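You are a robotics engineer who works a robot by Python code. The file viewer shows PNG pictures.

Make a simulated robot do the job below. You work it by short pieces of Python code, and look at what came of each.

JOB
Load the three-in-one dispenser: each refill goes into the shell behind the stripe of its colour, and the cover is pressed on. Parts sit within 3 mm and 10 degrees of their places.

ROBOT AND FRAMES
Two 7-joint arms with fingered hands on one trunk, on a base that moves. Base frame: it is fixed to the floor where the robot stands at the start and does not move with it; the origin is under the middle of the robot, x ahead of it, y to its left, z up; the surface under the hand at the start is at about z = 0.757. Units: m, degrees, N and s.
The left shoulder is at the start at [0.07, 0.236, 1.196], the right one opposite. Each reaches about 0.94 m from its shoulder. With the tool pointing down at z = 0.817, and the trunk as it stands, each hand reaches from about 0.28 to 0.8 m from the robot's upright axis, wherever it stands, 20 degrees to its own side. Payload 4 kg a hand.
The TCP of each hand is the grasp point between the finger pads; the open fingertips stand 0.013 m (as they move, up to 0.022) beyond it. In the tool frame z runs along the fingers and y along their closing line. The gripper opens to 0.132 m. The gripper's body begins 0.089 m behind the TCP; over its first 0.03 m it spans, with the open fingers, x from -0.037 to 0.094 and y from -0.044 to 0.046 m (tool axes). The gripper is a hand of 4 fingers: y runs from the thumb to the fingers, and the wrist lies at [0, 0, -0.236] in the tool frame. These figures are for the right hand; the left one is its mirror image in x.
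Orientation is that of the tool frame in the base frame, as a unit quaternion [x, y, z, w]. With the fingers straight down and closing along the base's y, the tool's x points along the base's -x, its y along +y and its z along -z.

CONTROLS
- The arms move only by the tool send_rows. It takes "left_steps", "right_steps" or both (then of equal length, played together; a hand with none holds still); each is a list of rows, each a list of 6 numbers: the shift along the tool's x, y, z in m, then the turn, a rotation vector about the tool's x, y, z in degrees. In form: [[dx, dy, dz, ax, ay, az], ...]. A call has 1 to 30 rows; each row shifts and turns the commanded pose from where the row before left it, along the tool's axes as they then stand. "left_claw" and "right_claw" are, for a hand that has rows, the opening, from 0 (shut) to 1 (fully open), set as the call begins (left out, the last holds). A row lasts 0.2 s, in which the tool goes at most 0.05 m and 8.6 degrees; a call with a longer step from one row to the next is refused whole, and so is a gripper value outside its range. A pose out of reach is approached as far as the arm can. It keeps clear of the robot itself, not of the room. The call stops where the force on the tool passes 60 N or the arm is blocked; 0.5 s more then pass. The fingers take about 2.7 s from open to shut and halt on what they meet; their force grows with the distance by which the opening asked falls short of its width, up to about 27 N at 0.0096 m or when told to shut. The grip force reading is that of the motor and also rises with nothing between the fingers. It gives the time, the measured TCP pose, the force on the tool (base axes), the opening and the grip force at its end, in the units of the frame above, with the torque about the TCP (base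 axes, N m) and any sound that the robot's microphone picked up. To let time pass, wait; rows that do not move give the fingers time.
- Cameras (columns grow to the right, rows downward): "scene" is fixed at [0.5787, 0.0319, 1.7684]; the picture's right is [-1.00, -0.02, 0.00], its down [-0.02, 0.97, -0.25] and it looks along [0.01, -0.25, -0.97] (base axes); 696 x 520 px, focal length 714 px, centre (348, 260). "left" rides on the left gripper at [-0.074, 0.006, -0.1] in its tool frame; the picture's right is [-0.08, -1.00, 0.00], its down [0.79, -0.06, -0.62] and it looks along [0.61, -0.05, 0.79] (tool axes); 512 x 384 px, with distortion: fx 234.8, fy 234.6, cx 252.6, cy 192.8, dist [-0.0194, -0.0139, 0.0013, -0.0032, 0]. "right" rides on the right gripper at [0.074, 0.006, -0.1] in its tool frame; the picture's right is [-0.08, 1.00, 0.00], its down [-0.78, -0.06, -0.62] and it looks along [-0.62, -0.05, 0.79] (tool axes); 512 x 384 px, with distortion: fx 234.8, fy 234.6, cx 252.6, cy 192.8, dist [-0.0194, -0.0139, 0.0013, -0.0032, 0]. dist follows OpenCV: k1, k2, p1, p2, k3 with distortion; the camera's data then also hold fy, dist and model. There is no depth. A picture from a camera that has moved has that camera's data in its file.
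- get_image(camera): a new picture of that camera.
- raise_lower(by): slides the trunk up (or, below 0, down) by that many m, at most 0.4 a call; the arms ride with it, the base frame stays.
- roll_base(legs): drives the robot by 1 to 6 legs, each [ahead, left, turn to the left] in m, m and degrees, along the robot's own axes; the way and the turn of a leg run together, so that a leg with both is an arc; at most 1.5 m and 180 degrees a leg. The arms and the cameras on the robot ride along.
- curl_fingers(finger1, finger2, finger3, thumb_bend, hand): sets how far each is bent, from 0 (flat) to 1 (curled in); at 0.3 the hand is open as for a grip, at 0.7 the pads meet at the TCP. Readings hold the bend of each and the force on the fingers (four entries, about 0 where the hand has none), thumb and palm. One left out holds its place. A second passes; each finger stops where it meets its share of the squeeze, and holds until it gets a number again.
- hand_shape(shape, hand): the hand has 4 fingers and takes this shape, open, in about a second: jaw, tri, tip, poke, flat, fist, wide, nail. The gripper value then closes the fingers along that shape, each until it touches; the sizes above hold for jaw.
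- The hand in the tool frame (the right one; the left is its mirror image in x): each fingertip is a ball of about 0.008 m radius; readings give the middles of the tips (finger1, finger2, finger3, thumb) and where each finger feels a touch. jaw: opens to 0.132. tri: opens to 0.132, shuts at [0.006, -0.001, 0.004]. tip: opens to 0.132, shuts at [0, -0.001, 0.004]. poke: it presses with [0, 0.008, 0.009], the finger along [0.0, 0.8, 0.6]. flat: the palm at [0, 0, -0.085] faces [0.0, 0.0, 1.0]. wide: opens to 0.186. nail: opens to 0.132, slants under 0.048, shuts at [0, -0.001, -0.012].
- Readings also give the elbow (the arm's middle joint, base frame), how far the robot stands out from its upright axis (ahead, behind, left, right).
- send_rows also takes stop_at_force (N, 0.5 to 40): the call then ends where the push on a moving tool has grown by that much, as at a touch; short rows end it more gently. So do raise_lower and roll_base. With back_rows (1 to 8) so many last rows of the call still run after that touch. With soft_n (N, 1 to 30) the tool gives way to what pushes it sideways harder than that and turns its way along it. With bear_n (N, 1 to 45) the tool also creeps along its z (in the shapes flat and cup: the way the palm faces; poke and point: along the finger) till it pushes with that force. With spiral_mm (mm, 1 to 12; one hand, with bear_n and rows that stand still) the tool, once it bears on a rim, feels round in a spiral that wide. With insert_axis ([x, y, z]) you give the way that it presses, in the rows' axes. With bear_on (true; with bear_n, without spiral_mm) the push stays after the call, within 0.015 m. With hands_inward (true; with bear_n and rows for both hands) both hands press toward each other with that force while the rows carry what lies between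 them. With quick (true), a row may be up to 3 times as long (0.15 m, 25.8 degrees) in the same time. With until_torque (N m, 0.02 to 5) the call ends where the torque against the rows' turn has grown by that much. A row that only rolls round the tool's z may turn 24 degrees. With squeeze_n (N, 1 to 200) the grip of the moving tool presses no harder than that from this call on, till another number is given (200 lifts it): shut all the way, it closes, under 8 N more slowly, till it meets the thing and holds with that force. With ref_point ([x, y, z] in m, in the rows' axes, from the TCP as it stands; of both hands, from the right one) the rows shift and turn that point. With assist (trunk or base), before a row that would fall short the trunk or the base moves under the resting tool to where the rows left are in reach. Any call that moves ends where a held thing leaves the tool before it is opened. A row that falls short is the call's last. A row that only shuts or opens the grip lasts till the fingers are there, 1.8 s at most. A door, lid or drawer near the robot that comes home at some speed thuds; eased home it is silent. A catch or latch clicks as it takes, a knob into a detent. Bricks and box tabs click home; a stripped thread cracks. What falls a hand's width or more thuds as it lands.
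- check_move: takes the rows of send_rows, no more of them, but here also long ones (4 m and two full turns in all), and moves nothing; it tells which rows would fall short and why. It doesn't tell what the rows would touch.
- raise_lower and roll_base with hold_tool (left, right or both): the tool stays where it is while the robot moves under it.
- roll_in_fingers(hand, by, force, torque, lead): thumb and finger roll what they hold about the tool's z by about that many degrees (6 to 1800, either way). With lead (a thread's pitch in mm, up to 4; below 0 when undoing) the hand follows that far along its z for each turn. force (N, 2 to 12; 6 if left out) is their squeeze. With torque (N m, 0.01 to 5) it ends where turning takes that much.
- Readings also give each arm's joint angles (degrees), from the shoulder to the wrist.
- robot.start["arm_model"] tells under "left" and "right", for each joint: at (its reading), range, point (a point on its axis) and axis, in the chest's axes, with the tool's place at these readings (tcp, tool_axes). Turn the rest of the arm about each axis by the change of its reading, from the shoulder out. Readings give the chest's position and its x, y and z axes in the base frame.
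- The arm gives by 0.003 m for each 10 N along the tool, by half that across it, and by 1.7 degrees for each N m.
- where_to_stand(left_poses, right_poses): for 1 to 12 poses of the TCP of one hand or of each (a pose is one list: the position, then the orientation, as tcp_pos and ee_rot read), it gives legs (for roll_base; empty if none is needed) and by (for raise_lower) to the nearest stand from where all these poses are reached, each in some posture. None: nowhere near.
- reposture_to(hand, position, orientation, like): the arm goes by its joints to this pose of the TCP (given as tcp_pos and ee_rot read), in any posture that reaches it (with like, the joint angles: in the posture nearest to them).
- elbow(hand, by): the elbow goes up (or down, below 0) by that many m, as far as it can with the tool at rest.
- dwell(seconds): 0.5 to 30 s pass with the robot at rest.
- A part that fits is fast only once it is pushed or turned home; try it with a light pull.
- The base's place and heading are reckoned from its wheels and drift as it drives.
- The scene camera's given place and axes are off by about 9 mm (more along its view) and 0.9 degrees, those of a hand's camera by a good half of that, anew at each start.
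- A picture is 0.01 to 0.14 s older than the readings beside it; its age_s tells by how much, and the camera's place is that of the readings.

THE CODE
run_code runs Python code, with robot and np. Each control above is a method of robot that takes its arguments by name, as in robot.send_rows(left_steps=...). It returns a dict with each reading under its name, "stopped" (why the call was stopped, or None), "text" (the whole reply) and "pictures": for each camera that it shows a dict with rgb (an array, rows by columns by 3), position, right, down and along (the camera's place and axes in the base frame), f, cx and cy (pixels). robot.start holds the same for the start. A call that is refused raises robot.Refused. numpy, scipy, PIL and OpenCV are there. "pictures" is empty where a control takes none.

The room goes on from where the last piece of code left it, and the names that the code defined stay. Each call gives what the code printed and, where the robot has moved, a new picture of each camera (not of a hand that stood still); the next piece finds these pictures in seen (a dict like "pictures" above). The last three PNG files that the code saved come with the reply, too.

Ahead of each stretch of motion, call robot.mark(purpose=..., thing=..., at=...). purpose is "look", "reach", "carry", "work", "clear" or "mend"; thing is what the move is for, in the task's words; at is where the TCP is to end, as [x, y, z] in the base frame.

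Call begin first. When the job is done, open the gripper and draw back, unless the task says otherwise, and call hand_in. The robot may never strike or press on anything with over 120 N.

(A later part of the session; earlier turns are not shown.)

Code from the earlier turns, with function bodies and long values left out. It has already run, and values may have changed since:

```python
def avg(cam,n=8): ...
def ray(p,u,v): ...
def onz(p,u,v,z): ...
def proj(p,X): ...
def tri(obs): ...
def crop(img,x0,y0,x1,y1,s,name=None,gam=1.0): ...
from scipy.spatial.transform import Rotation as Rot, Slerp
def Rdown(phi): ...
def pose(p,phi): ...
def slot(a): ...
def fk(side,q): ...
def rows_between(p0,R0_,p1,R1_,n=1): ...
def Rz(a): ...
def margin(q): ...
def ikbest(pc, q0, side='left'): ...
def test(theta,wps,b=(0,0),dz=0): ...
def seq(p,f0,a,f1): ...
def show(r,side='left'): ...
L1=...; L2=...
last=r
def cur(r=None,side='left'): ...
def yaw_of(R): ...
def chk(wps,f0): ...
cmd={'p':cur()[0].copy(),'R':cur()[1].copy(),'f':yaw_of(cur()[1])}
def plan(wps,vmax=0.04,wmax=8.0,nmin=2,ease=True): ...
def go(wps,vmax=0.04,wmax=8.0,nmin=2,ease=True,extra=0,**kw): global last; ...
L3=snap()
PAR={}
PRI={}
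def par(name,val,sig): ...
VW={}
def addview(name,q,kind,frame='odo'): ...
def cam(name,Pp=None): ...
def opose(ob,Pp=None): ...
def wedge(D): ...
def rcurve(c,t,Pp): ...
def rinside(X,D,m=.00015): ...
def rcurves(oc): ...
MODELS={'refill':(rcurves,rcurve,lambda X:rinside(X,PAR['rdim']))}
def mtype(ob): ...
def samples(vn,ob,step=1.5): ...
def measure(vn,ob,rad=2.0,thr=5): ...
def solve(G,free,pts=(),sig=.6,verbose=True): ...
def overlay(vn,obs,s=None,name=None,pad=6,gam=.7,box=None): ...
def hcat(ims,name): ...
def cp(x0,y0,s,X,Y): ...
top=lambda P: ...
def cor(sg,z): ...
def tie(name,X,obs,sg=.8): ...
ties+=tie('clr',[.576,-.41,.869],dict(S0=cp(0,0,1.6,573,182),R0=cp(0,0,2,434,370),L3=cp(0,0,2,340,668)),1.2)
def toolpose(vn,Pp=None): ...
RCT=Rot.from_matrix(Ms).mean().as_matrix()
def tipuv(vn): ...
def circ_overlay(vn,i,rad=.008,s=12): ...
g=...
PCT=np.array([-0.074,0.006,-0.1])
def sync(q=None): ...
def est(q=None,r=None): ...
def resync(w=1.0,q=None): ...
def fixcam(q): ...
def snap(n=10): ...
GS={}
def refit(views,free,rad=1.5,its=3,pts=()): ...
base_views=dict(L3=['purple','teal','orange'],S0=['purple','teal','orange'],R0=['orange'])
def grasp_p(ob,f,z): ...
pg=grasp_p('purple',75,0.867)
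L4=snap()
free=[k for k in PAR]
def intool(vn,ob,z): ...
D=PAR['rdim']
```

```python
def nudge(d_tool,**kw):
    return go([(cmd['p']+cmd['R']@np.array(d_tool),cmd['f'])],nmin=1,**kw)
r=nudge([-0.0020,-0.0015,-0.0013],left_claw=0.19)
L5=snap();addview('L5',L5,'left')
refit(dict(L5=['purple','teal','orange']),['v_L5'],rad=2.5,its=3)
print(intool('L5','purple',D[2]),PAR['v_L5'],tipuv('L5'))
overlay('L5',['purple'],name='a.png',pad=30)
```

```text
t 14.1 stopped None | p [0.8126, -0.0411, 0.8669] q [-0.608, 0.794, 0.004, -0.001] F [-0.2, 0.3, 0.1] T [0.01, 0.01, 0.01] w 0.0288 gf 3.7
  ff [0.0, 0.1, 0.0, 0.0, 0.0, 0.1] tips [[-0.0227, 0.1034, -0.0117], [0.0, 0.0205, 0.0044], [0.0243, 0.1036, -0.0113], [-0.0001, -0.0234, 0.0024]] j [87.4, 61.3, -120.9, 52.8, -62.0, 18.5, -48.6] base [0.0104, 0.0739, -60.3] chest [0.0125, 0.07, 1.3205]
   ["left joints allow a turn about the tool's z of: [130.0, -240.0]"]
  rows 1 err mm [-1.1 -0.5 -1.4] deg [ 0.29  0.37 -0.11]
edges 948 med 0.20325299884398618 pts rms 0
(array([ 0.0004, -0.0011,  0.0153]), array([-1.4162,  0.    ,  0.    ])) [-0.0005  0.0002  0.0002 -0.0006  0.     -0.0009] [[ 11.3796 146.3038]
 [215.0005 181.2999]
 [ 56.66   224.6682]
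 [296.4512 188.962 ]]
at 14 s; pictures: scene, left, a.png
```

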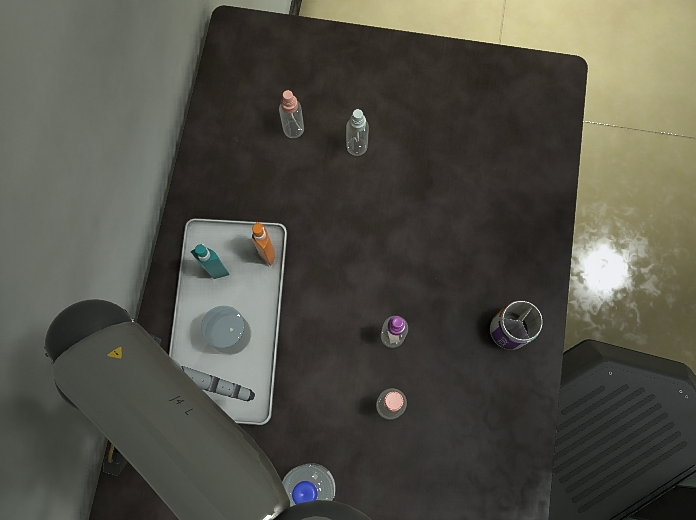

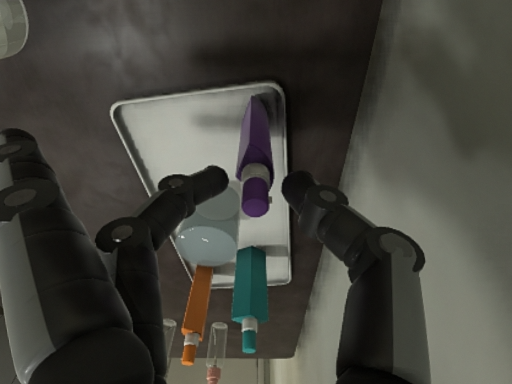

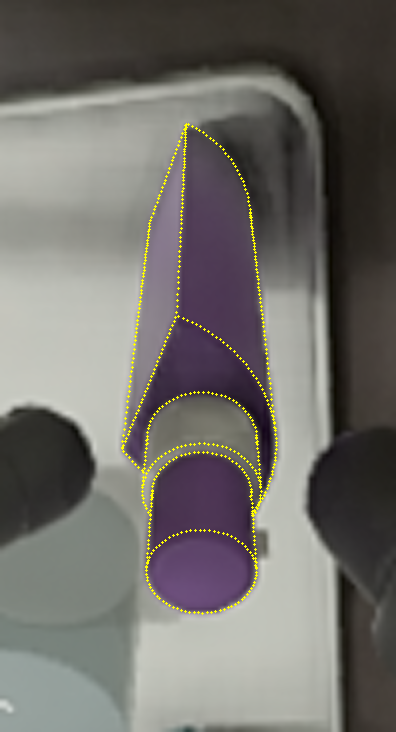

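```python
r=robot.send_rows(left_steps=[[0]*6],left_claw=0.0,squeeze_n=12);last=r;show(r)
print({k:v for k,v in r.items() if 'touch' in k})
L6=snap();addview('L6',L6,'left')
def held(name,init):
    o,R=opose(init);par(name,[*o,np.arctan2(R[1,0],R[0,0]),0,0],[.02,.02,.02,.3,.2,.2])
held('p6','purple')
refit(dict(L6=['teal','orange']),['v_L6'],rad=2.5,its=2)
refit(dict(L6=['p6']),['p6'],rad=2.5,its=3)
print(intool('L6','p6',D[2]),PAR['purple'])
overlay('L6',['p6'],name='a.png',pad=30)
```

```text
t 15.6 stopped None | p [0.8129, -0.0408, 0.8667] q [-0.608, 0.794, 0.004, -0.001] F [-0.4, -0.3, 0.6] T [0.02, 0.01, -0.02] w 0.0115 gf 11.9
  ff [0.0, 10.5, 0.0, 0.0, 10.5, 0.0] tips [[-0.0221, 0.0923, -0.0045], [-0.0002, 0.0129, 0.0047], [0.0231, 0.0924, -0.0039], [-0.0002, -0.0144, 0.0033]] j [87.3, 61.3, -120.9, 52.7, -62.0, 18.6, -48.7] base [0.0104, 0.0739, -60.3] chest [0.0126, 0.07, 1.3205]
   ["left joints allow a turn about the tool's z of: [130.0, -240.0]"]
{'left_touch': [None, [0.0004, 0.008, 0.0047], None, [-0.0006, -0.0081, 0.0038]]}
edges 584 med 0.2741448490390155 pts rms 0
edges 311 med 0.18743852615121442 pts rms 0
  p6 [ 0.813  -0.042   0.76   -0.0389  0.0041  0.0031] +- [0.0001 0.0002 0.0003 0.004  0.0027 0.0009]
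(array([ 0.0006, -0.0014,  0.0152]), array([-2.2287,  0.1854,  0.2261])) [ 0.8126 -0.0423 -0.0247]
at 16 s; pictures: scene, left, a.png
```

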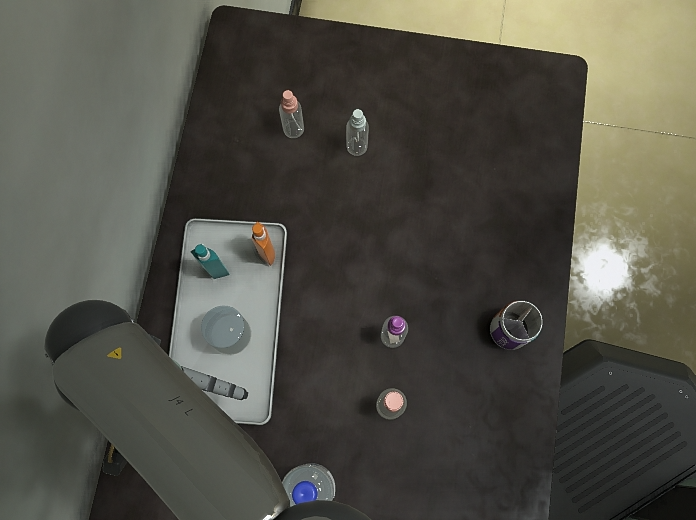

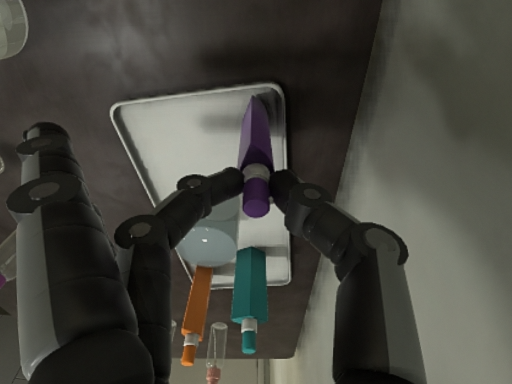

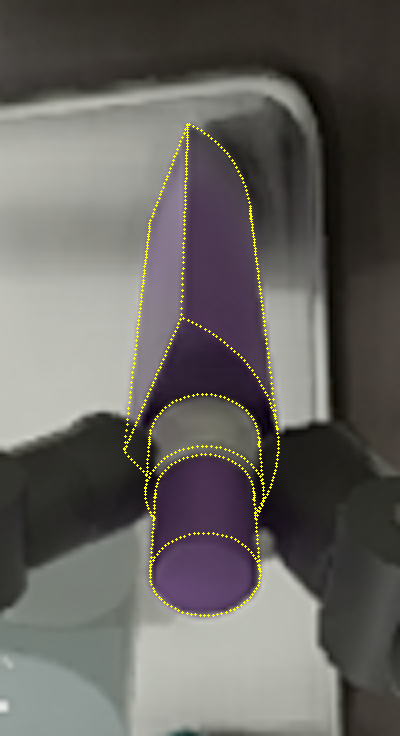

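```python
# shell: Rb body radius, Hs shoulder, Rr rim mid radius, Hr rim height, Hd divider top, half wall
par('sdim',[.0285,.076,.0255,.087,.080,.0007],[.003,.008,.003,.008,.008,.0003])
par('shell',[*PAR['pt_shell'][:2],np.radians(52.5)],[.03,.03,.3])
def scurve(c,t,Pp):
    Rb,Hs,Rr,Hr,Hd,w=Pp['sdim'];t=np.asarray(t,float);o=np.ones_like(t);k=c[0];a=2*np.pi*t
    if k=='ridge_rim': return np.c_[Rr*np.cos(a),Rr*np.sin(a),o*Hr]
    if k=='rim_o': return np.c_[(Rr+w)*np.cos(a),(Rr+w)*np.sin(a),o*Hr]
    if k=='rim_i': return np.c_[(Rr-w)*np.cos(a),(Rr-w)*np.sin(a),o*Hr]
    if k=='ridge_div': an=np.radians(60+120*c[1]);rr=.002+t*(Rr-.004);return np.c_[rr*np.cos(an),rr*np.sin(an),o*Hd]
    if k=='bot': return np.c_[Rb*np.cos(a),Rb*np.sin(a),o*0]
    if k=='sh': return np.c_[Rb*np.cos(a),Rb*np.sin(a),o*Hs]
    if k=='sil': return np.c_[o*Rb*np.cos(c[1]),o*Rb*np.sin(c[1]),t*Hs]
def sinside(X,m=.0002):
    Rb,Hs,Rr,Hr,Hd,w=PAR['sdim'];rr=np.hypot(X[...,0],X[...,1]);z=X[...,2]
    return ((rr<Rb-m)&(z>m)&(z<Hs-m))|((rr<Rr+w)&(rr>Rr-w-.0004)&(z>0)&(z<Hr-.0005))
def scurves(oc):
    Rb=PAR['sdim'][0];cs=[('ridge_rim',),('bot',)]+[('ridge_div',i) for i in range(3)]
    for s in (1,-1): cs.append(('sil',np.arctan2(oc[1],oc[0])+s*np.arccos(min(1,Rb/np.hypot(oc[0],oc[1])))))
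    return cs
MODELS['shell']=(scurves,scurve,sinside)
hub=lambda P:[0,0,P['sdim'][4]];rimc=lambda P:[0,0,P['sdim'][3]]
sp=[('S0','shell',hub,cp(475,285,11,510,402),.5),('L0','shell',hub,cp(345,120,11,503,505),.5),('L1','shell',hub,cp(175,105,12,348,550),.5),('L2','shell',hub,cp(90,50,7,868,518),.5),
('S0','shell',rimc,cp(475,285,11,525,392),.4),('L0','shell',rimc,cp(345,120,11,522,520),.5),('L1','shell',rimc,cp(175,105,12,333,573),.4),('L2','shell',rimc,cp(90,50,7,863,522),.4),('S0','shell',lambda P:[0,0,0],cp(475,285,11,385,497),.6)]
solve([],['shell','sdim'],sp)
m=np.zeros((384,512),bool);m[177:,370:430]=True;VW['L0']['mask']=m
refit({v:['shell'] for v in ('S0','L0','L1','L2')},['shell','sdim','v_L0','v_L1','v_L2'],rad=1.5,its=4)
print(np.degrees(PAR['shell'][2]))
hcat([overlay(v,['shell'],s) for v,s in (('S0',8),('L0',8),('L1',9),('L2',11))],'a.png')
```

```text
edges 0 med 0 pts rms 0.24637214797425086
  shell [ 0.3501 -0.1371  0.9163] +- [0.0003 0.0003 0.3   ]
  sdim [0.0285 0.076  0.0255 0.0753 0.0693 0.0007] +- [0.003  0.008  0.003  0.0008 0.0009 0.0003]
edges 503 med 0.16457562511351598 pts rms 0
  shell [ 0.3503 -0.1368  0.8945] +- [0.0001 0.0001 0.022 ]
  sdim [0.0287 0.076  0.0258 0.0769 0.0724 0.0007] +- [0.0001 0.008  0.0001 0.0004 0.0021 0.0003]
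51.24988303769595
at 16 s; pictures: a.png
```

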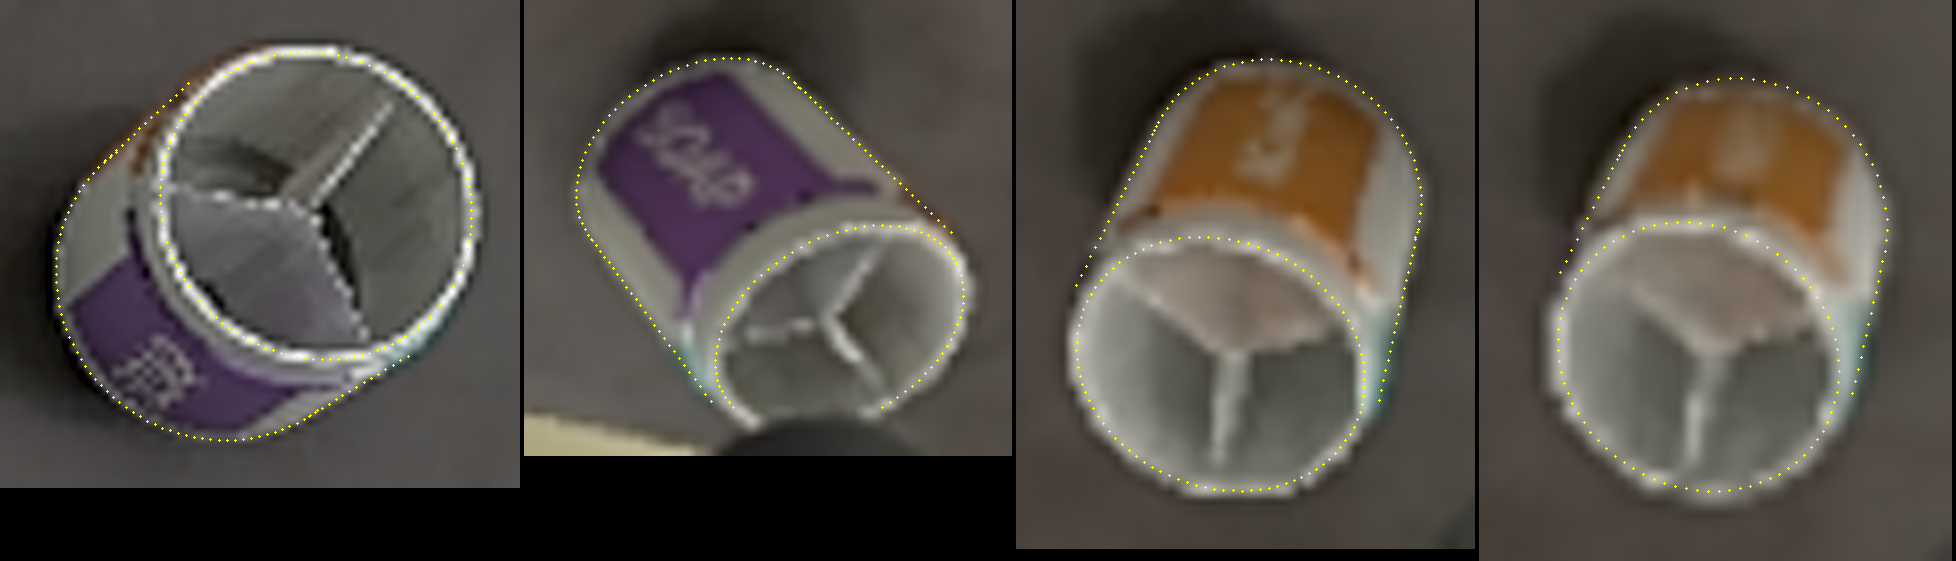

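```python
def uvec(a): return np.array([np.cos(np.radians(a)),np.sin(np.radians(a))])
SL=dict(purple=0,orange=-120,teal=120)
def slotpose(k,sh='shell',d=None):
    a=np.degrees(PAR[sh][2])+SL[k];return PAR[sh][:2]+(d or 0.0135)*uvec(a),a
xy,a=slotpose('purple');f1=75+a+2.2;print(xy,a,f1)
robot.mark(purpose='carry',thing='purple refill',at=[float(xy[0]),float(xy[1]),0.867])
p0=cmd['p'].copy()
r=go([(p0+[0,0,0.03],75),([0.73,-0.06,0.975],84),([0.53,-0.105,1.003],112),([0.41,-0.122,0.99],f1-3),([*xy,0.957],f1)],vmax=0.028)
L7=snap(14);addview('L7',L7,'left')
def carry_init(name,vn,prev,pvn):
    p0,R0_=toolpose(pvn);p1,R1_=toolpose(vn);o,R=opose(prev);M=R1_@R0_.T;o=p1+M@(o-p0);R=M@R
    yw=np.arctan2(R[1,0],R[0,0]);rv=Rot.from_matrix(R@Rz(-np.degrees(yw))).as_rotvec()
    par(name,[*o,yw,rv[0],rv[1]],[.02,.02,.02,.3,.2,.2])
carry_init('p7','L7','p6','L6')
hcat([overlay('L7',['p7','shell']),crop(L7['f32'],210,60,320,230,6,None,.7)],'a.png')
```

```text
[ 0.3588 -0.1263] 51.24988303769595 128.44988303769594
t 21.4 stopped None | p [0.3579, -0.125, 0.958] q [0.9, -0.437, -0.002, 0.001] F [0.3, 0.3, -0.2] T [0.0, 0.02, -0.06] w 0.0111 gf 12.1
  ff [0.0, 10.9, 0.0, 0.1, 10.8, 0.0] tips [[-0.0231, 0.0791, 0.0035], [-0.0002, 0.0129, 0.0047], [0.0234, 0.0788, 0.0038], [-0.0002, -0.0144, 0.0033]] j [103.9, 46.7, -117.5, 138.6, -71.1, -6.3, 96.8] base [0.0104, 0.0739, -60.3] chest [0.0118, 0.0713, 1.318]
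   ["left joints allow a turn about the tool's z of: [270.0, -70.0]"]
  rows 23 err mm [-0.9  1.3  1. ] deg [-0.    0.26 -0.25]
at 21 s; pictures: scene, left, a.png
```

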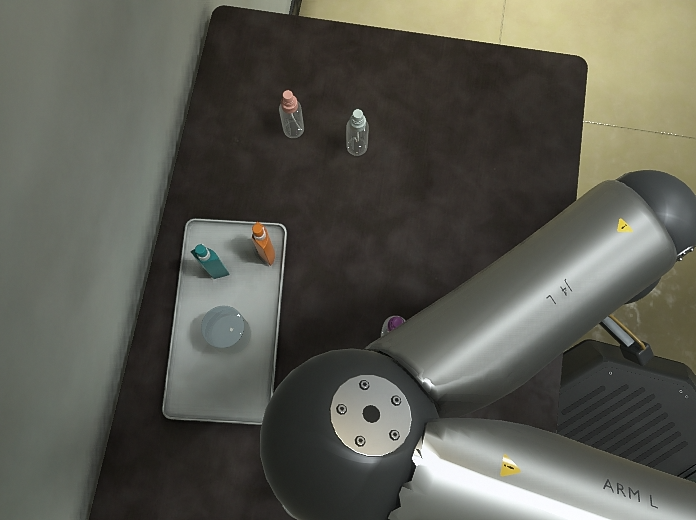

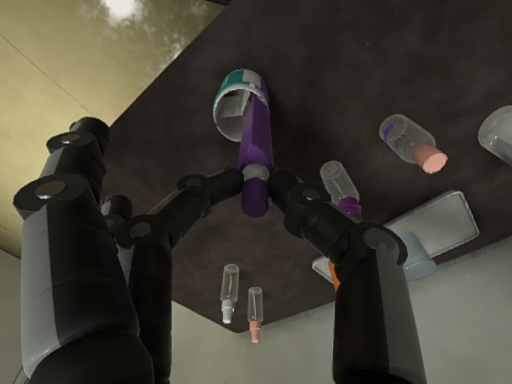

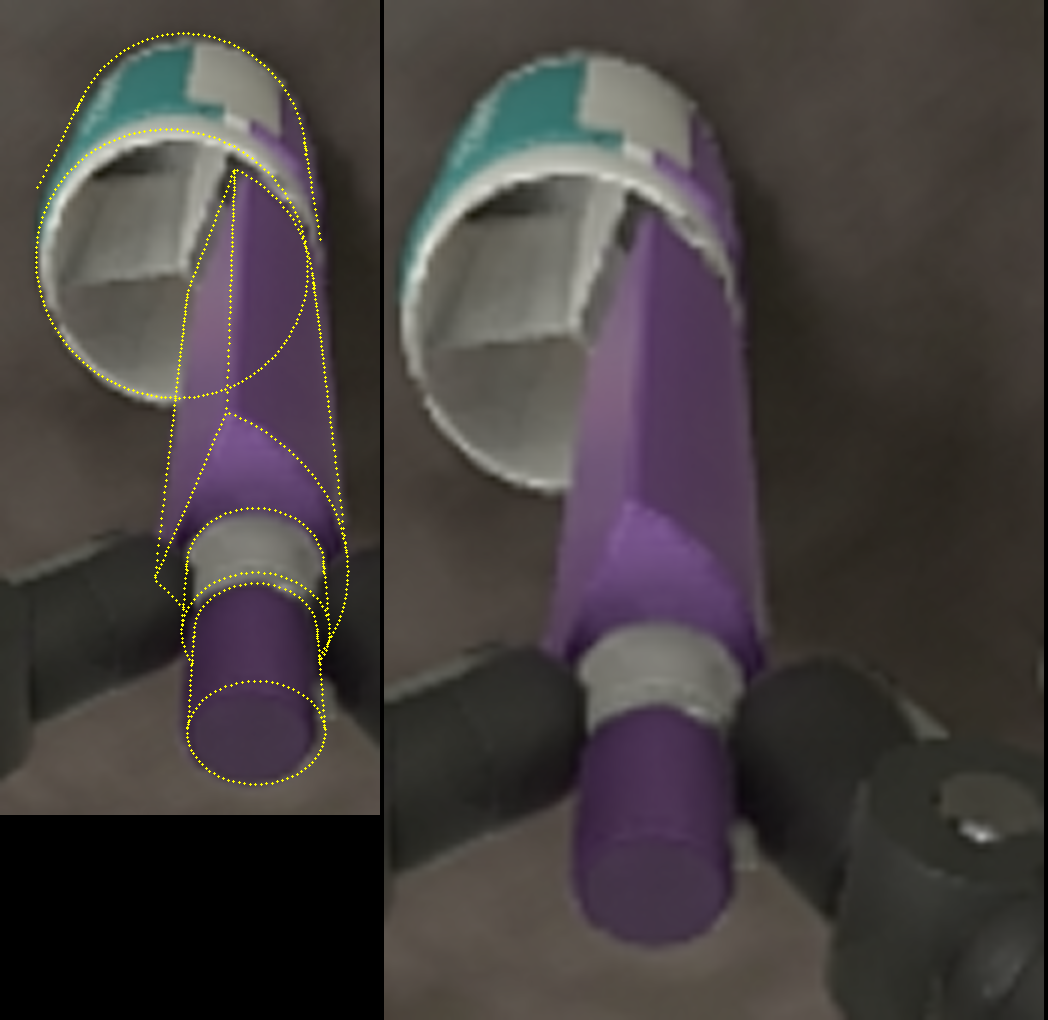

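```python
_samples0=samples
def samples(vn,ob,step=1.5):
    out=[];c=cam(vn);o,R=opose(ob);cf=MODELS[mtype(ob)][1]
    for cv,t,uv,n in _samples0(vn,ob,step):
        vis=np.ones(len(t),bool)
        for oo in VW[vn].get('occ',[]):
            if oo==ob: continue
            X=cf(cv,t,PAR)@R.T+o;dv=c['position']-X;dv/=np.linalg.norm(dv,axis=1)[:,None]
            Y=X[:,None,:]+dv[:,None,:]*np.linspace(.001,.16,160)[None,:,None];o2,R2=opose(oo);Y=(Y-o2)@R2
            vis&=~(rinside(Y,PAR['rdim'],-.0012) if mtype(oo)=='refill' else MODELS[mtype(oo)][2](Y)).any(1)
        if vis.any(): out.append((cv,t[vis],uv[vis],n[vis]))
    return out
def scurve(c,t,Pp):
    Rb,Hs,Rr,Hr,Hd,w=Pp['sdim'];t=np.asarray(t,float);o=np.ones_like(t);k=c[0];a=2*np.pi*t
    if k=='ridge_rim': return np.c_[Rr*np.cos(a),Rr*np.sin(a),o*Hr]
    if k in('rim_o','rim_i'):
        a=c[1]+(2*t-1)*c[2];rr=Rr+(w if k=='rim_o' else -w);return np.c_[rr*np.cos(a),rr*np.sin(a),o*Hr]
    if k=='ridge_div': an=np.radians(60+120*c[1]);rr=.002+t*(Rr-.005);return np.c_[rr*np.cos(an),rr*np.sin(an),o*Hd]
    if k=='bot': return np.c_[Rb*np.cos(a),Rb*np.sin(a),o*0]
    if k=='sh': a=c[1]+(2*t-1)*c[2];return np.c_[Rb*np.cos(a),Rb*np.sin(a),o*Hs]
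    if k=='sil': return np.c_[o*Rb*np.cos(c[1]),o*Rb*np.sin(c[1]),t*Hs]
def scurves(oc):
    Rb=PAR['sdim'][0];az=np.arctan2(oc[1],oc[0]);cs=[('bot',)]+[('ridge_div',i) for i in range(3)]
    cs+=[('rim_i',az,1.5),('rim_o',az+np.pi,1.0)] if np.linalg.norm(oc)<.36 else [('ridge_rim',)]
    for s in (1,-1): cs.append(('sil',az+s*np.arccos(min(1,Rb/np.hypot(oc[0],oc[1])))))
    return cs
MODELS['shell']=(scurves,scurve,sinside)
PAR['sdim'][1]=.066;PRI['sdim'][0][:]=[.0285,.066,.0255,.077,.071,.0007]
VW['L7']['occ']=['p7']
refit(dict(L7=['p7']),['p7'],rad=2.5,its=4)
print(intool('L7','p7',D[2]),intool('L6','p6',D[2]))
PAR['v_L7'][:]=0
refit(dict(L7=['shell']),['v_L7'],rad=3,its=3)
hcat([overlay('L7',['shell'],14),crop(L7['f32'],208,64,278,146,12,None,.7)],'a.png')
```

```text
edges 304 med 0.28922905362892215 pts rms 0
  p7 [ 0.3597 -0.1217  0.8502  0.8701  0.026  -0.0086] +- [0.0002 0.0002 0.0004 0.0047 0.0024 0.0022]
(array([ 0.0006, -0.0013,  0.0155]), array([49.8468, -1.4532,  0.5847])) (array([ 0.0006, -0.0014,  0.0152]), array([-2.2287,  0.1854,  0.2261]))
edges 142 med 0.2921283897624065 pts rms 0
at 21 s; pictures: a.png
```

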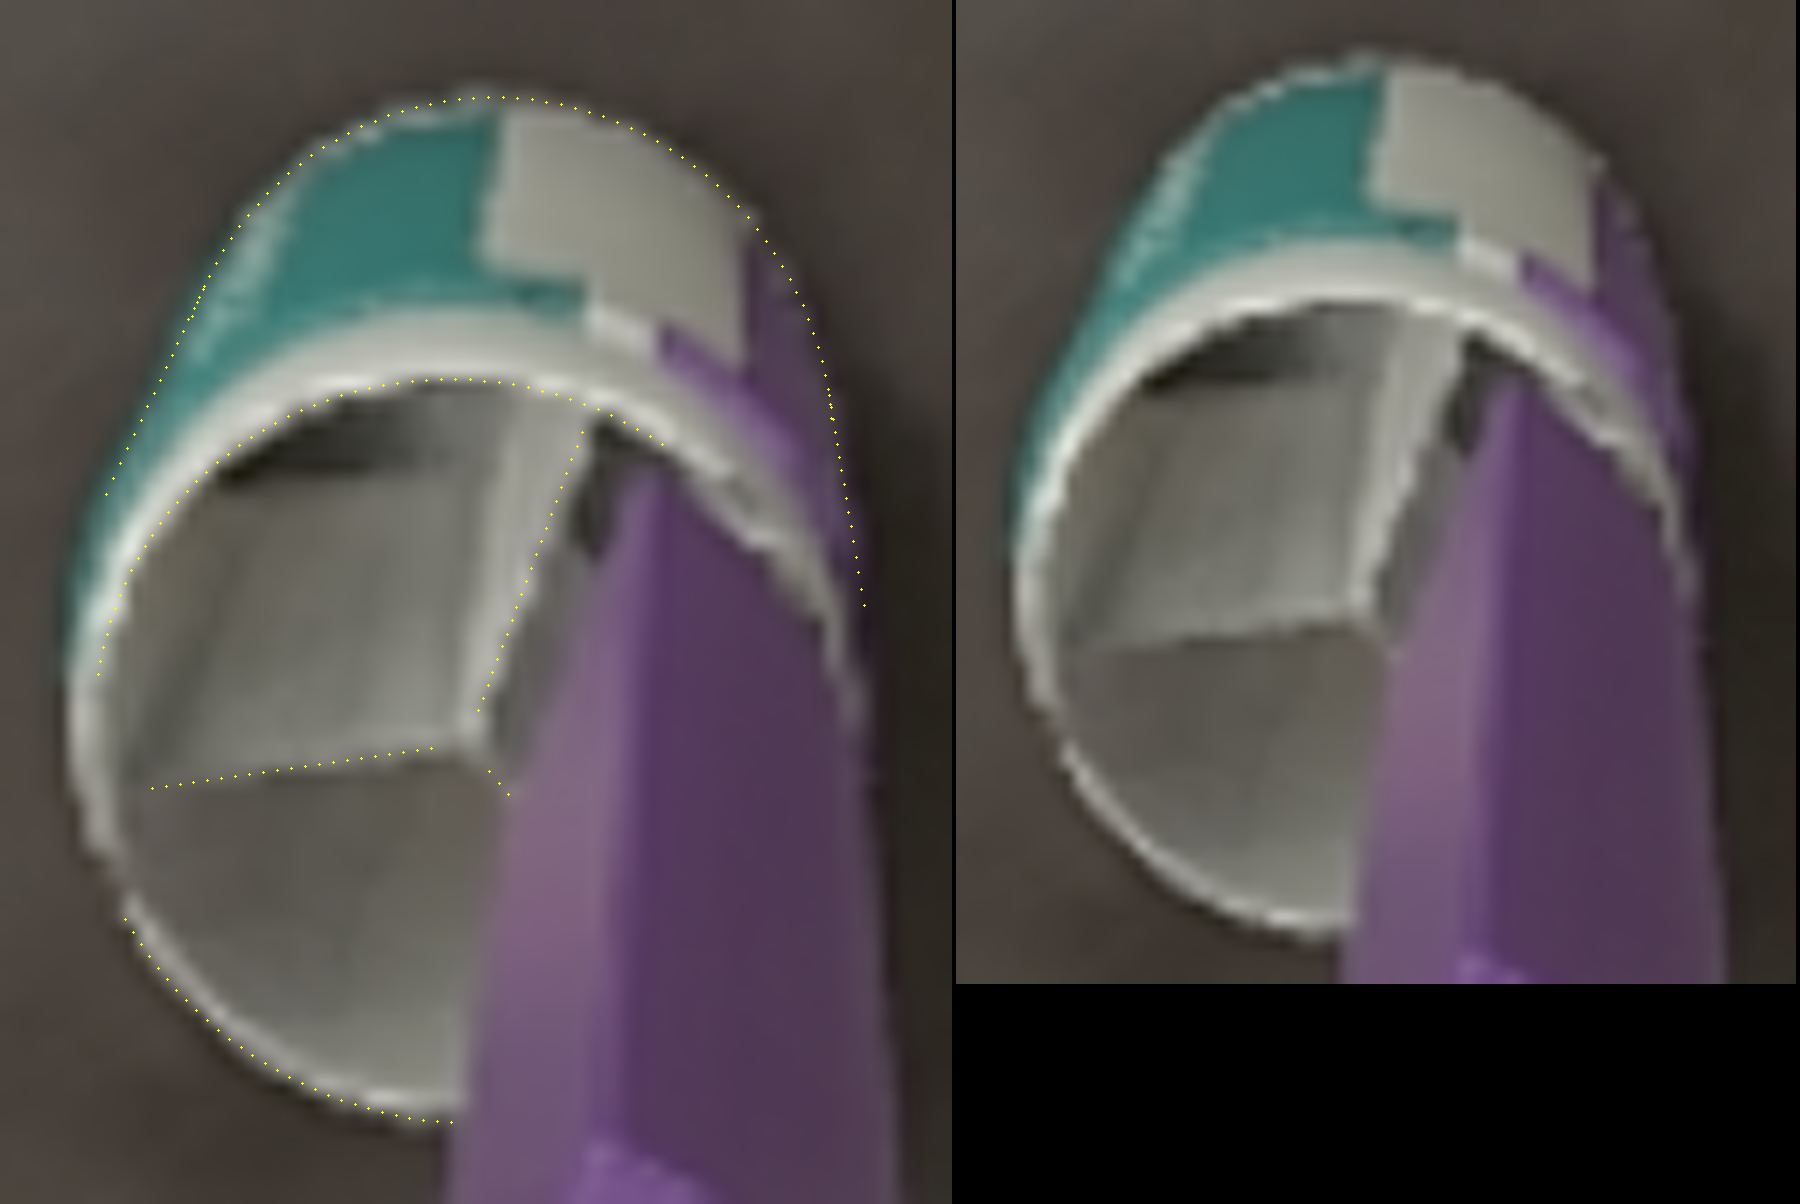

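```python
PRI['sdim'][1][5]=.001
for v in ('S0','L0','L1','L2','L7'): base_views.setdefault(v,[]).append('shell') if 'shell' not in base_views.get(v,[]) else None
base_views['L5']=['purple','teal','orange']
ties=[t for i,t in enumerate(ties) if i>=4]
hcat([crop(L7['f32'],405,135,460,185,12,None,.7),crop(L7['f32'],215,300,275,350,12,None,.7)],'b.png')
free=[k for k in PAR if k not in ('p6','p7','v_L6','pt_shell')]
refit(base_views,free,rad=1.5,its=2,pts=ties)
print({k:PAR[k] for k in PAR if k.startswith('v_')})
refit(dict(L7=['p7']),['p7'],rad=1.5,its=2)
hcat([overlay('L7',['shell'],12),overlay('L7',['p7'],8)],'a.png')
print(proj(cam('L7'),[PAR['pt_kcap'],PAR['pt_k2'],PAR['pt_clr']]))
```

```text
edges 3835 med 0.20302251419095824 pts rms 0.29723161025373424
  cam_left [-0.0013 -0.0004  0.0006  0.0023  0.0048 -0.0072] +- [0.0007 0.0011 0.0015 0.0011 0.0016 0.0017]
  cam_right [ 0.0003 -0.0005 -0.0017  0.0032  0.0008  0.0011] +- [0.0022 0.0022 0.0019 0.0041 0.0041 0.0042]
  cam_scene [-0.0019  0.004  -0.0038  0.01   -0.0002  0.008 ] +- [0.0019 0.0021 0.0022 0.0016 0.0018 0.0044]
  odo [-0.0009  0.0021 -0.0151] +- [0.0015 0.0022 0.0045]
  ztab [0.7569] +- [0.0016]
  ztray [0.0043] +- [0.001]
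  rdim [0.0234 0.0009 0.0914 0.0127 0.0079 0.0128 0.0066 0.0162] +- [0.0002 0.0002 0.0003 0.0002 0.     0.0001 0.     0.0001]
  purple [ 0.812  -0.0419 -0.0239] +- [0.0007 0.0008 0.0036]
  orange [ 0.7009 -0.2507 -2.8402] +- [0.0006 0.0007 0.005 ]
  teal [ 0.7743 -0.2231 -1.7989] +- [0.0006 0.0007 0.0062]
  sdim [0.0285 0.066  0.0258 0.0773 0.0715 0.001 ] +- [0.0001 0.008  0.0001 0.0005 0.0006 0.0002]
  shell [ 0.3511 -0.137   0.8932] +- [0.0005 0.0005 0.0078]
{'v_R0': array([-0.    ,  0.    ,  0.    ,  0.0001,  0.0001, -0.    ]), 'v_L0': array([ 0.    , -0.    , -0.0002,  0.0002,  0.    ,  0.0002]), 'v_L1': array([ 0.0001,  0.0001,  0.0003,  0.0003,  0.0005, -0.0001]), 'v_L2': array([-0.0001, -0.    ,  0.0001, -0.    ,  0.0007, -0.0003]), 'v_L3': array([ 0.0002,  0.    , -0.0009,  0.0013,  0.    , -0.0003]), 'v_L4': array([ 0.0002, -0.0002,  0.0004, -0.0006, -0.0002,  0.0015]), 'v_L5': array([-0.0003,  0.0002,  0.0001, -0.0003,  0.0001, -0.0005]), 'v_L6': array([-0.0004,  0.0001,  0.0001,  0.0001,  0.0007, -0.0012]), 'v_L7': array([-0.0001, -0.    ,  0.0002,  0.    ,  0.0009, -0.0001])}
edges 264 med 0.2828924594790499 pts rms 0
  p7 [ 0.3587 -0.1222  0.8497  0.8711  0.0308 -0.0006] +- [0.0002 0.0002 0.0006 0.0053 0.0028 0.0028]
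[[434.2647 163.2162]
 [254.3148 340.3179]
 [226.2746 320.9109]]
at 21 s; pictures: b.png, a.png
```

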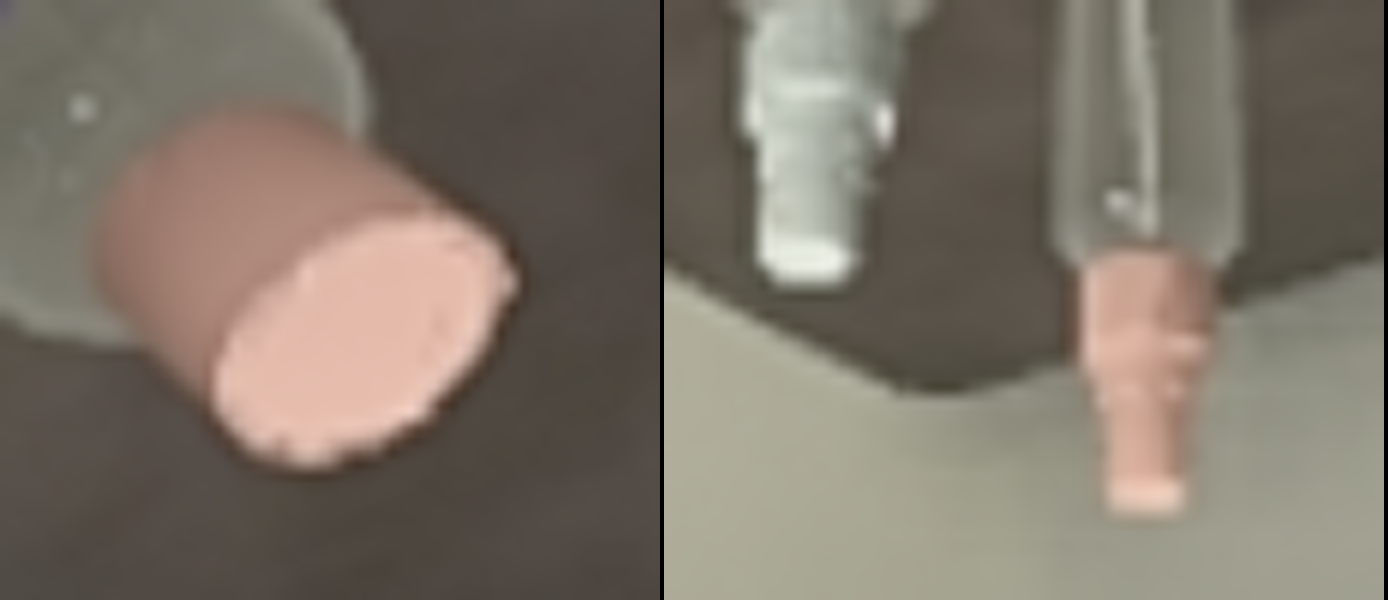

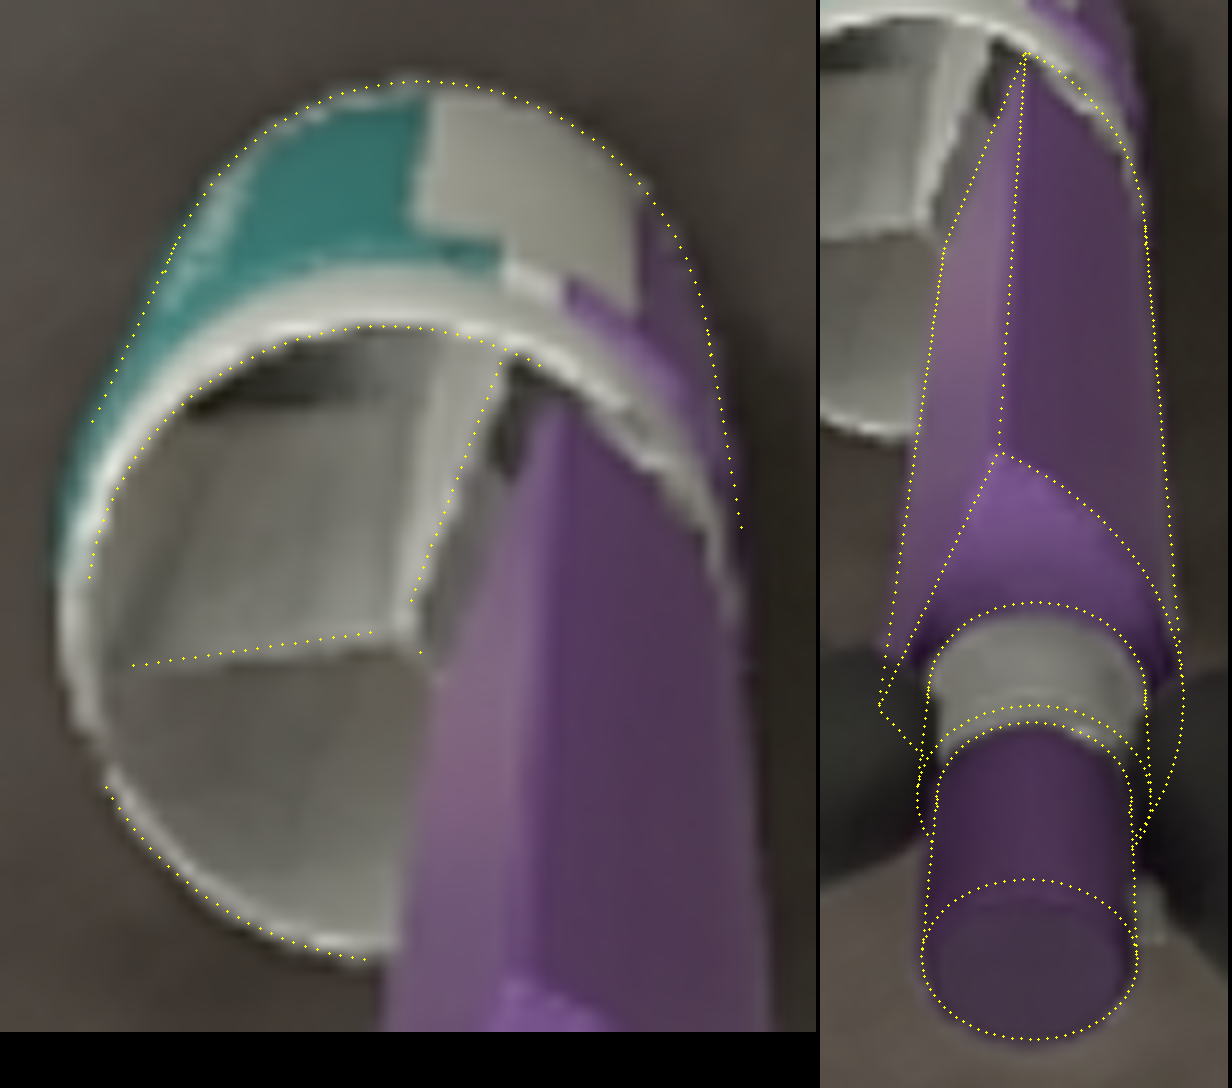

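```python
def pur(im): return (im[...,0]+im[...,2])/2-im[...,1]
A=[]
for q in (L6,L7):
    A.append(crop(q['f32'],236,88,276,138,14,None,.6))
for q in (L6,L7):
    m=np.clip(pur(q['f32'])*7,0,255);A.append(crop(np.dstack([m]*3),236,88,276,138,14))
for a in A:
    for k in range(0,50,5): a[k*14+7,::8]=[255,255,0]
    for k in range(0,40,5): a[::8,k*14+7]=[255,255,0]
hcat(A[:2],'a.png');hcat(A[2:],'b.png')
ties+=[('L7',None,lambda P:P['pt_kcap'],cp(405,135,12,362,335),.6),('L7',None,lambda P:P['pt_k2'],cp(215,300,12,1147-664,496),.8),('L7',None,lambda P:P['pt_clr'],cp(215,300,12,808-664,260),.8)]
```

```text
at 21 s; pictures: a.png, b.png
```

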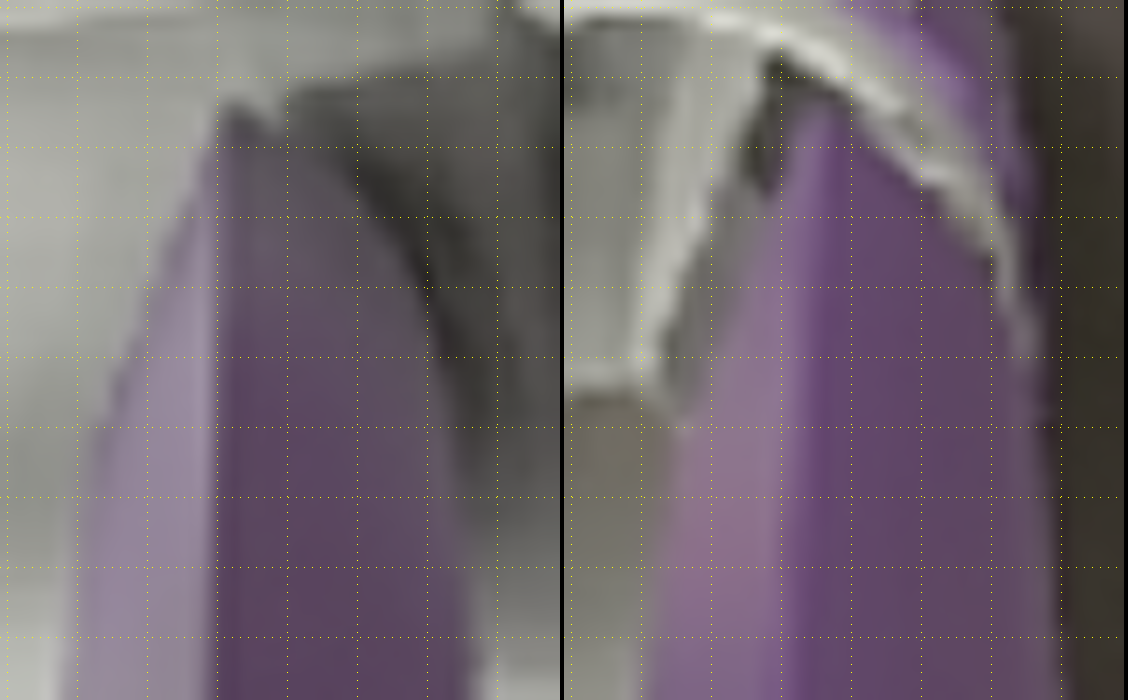

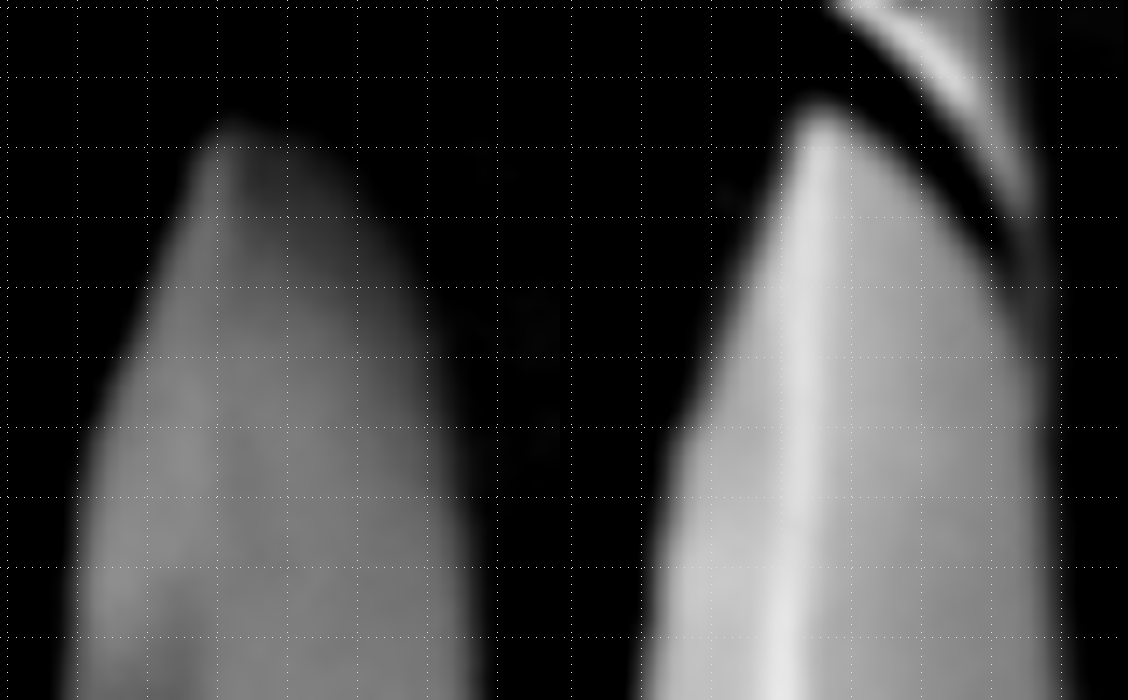

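```python
CH=dict(p=lambda im:(im[...,0]+im[...,2])/2-im[...,1],o=lambda im:(im[...,0]-im[...,2])*.6,t=lambda im:(im[...,1]+im[...,2])/2-im[...,0])
def is_sil(vn,ob,cv,t,uv,n):
    # true where one side of the edge is off the object
    c=cam(vn);o,R=opose(ob);X=rcurve(cv,t,PAR);oc=R.T@(c['position']-o);out=np.zeros(len(t),bool)
    for sg in (1,-1):
        d=np.array([R.T@ray(c,*(u+sg*1.5*m)) for u,m in zip(uv,n)])
        Y=oc+d[:,None,:]*np.linspace(.08,.4,900)[None,:,None]
        out|=~rinside(Y,PAR['rdim'],0).any(1)
    return out
def measure_held(vn,ob,rad=2.0):
    G=[];img0=VW[vn]['img'];ch=np.dstack([CH[ob[0]](img0)]*3)
    for mode in (0,1):
        VW[vn]['img']=ch if mode else img0
        for g in measure(vn,ob,rad,thr=4):
            cv=g['cv'];body=cv[0] in('flat','arc','vert','asil')
            if body:
                s=is_sil(vn,ob,cv,g['t'],g['m'],g['n']);z=rcurve(cv,g['t'],PAR)[:,2];k=(s if mode else ~s)
                if cv[0] in('flat','arc') and cv[-1]==1: k=k&~s
            else: k=np.full(len(g['t']),mode==0)
            if k.any(): G.append(dict(g,t=g['t'][k],m=g['m'][k],n=g['n'][k]))
    VW[vn]['img']=img0;return G
def fit_held(vn,ob,rad=2.5,its=4):
    for it in range(its): solve(measure_held(vn,ob,rad if it<2 else 1.5),[ob],verbose=it==its-1)
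def report(vn,ob,k,sh='shell'):
    o,R=opose(ob);so,sR=opose(sh);M=sR@Rz(SL[k]);A,C,al=wedge(PAR['rdim']);Rb,Hs,Rr,Hr,Hd,w=PAR['sdim']
    f=M.T@(o-so);top_=M.T@(o+R@[0,0,PAR['rdim'][2]]-so);yw=np.degrees(np.arctan2((M.T@R)[1,0],(M.T@R)[0,0]))
    print('foot in slot axes (radial, tangential, above rim) mm',np.round((f-[0,0,Hr])*1000,2),'shoulder',np.round(top_[:2]*1000,2),'yaw',round(yw,2))
    return f,top_,yw,M
free=[k for k in PAR if k not in ('p6','p7','v_L6','pt_shell')]
refit(base_views,free,rad=1.5,its=1,pts=ties)
carry_init('p7','L7','p6','L6');fit_held('L7','p7');report('L7','p7','purple');print(intool('L7','p7',D[2]),intool('L7','p7',0))
overlay('L7',['p7','shell'],8,'a.png')
```

```text
edges 3837 med 0.20246760057824506 pts rms 0.29851017413589526
  cam_left [-0.0013 -0.0004  0.0007  0.0024  0.0046 -0.0068] +- [0.0007 0.0011 0.0015 0.0011 0.0015 0.0017]
  cam_right [-0.     -0.0006 -0.0019  0.0037  0.0004  0.0012] +- [0.0021 0.0022 0.0019 0.0041 0.0041 0.004 ]
  cam_scene [-0.002   0.0036 -0.0036  0.01    0.0002  0.0096] +- [0.0019 0.002  0.0022 0.0016 0.0017 0.0038]
  odo [-0.0009  0.0016 -0.0137] +- [0.0014 0.0021 0.0039]
  ztab [0.7569] +- [0.0016]
  ztray [0.0044] +- [0.001]
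  rdim [0.0234 0.0009 0.0914 0.0127 0.0079 0.0129 0.0066 0.0162] +- [0.0001 0.0002 0.0003 0.0002 0.     0.0001 0.     0.0001]
  purple [ 0.812  -0.042  -0.0246] +- [0.0007 0.0008 0.0035]
  orange [ 0.7008 -0.2507 -2.8405] +- [0.0006 0.0007 0.005 ]
  teal [ 0.7743 -0.2232 -1.7988] +- [0.0006 0.0007 0.0062]
  sdim [0.0285 0.066  0.0258 0.0773 0.0715 0.001 ] +- [0.0001 0.008  0.0001 0.0005 0.0006 0.0002]
  shell [ 0.3511 -0.137   0.8945] +- [0.0005 0.0005 0.0077]
edges 301 med 0.28118961414592336 pts rms 0
  p7 [ 0.3595 -0.1235  0.8518  0.8689  0.0121 -0.0178] +- [0.0002 0.0002 0.0004 0.0049 0.0022 0.002 ]
foot in slot axes (radial, tangential, above rim) mm [15.77  1.94 17.64] shoulder [13.89  2.52] yaw -1.46
(array([ 0.0004, -0.0003,  0.0139]), array([49.7893, -1.1865, -0.3323])) (array([ 0.0009, -0.0025,  0.1055]), array([49.7893, -1.1865, -0.3323]))
at 21 s; pictures: a.png
```

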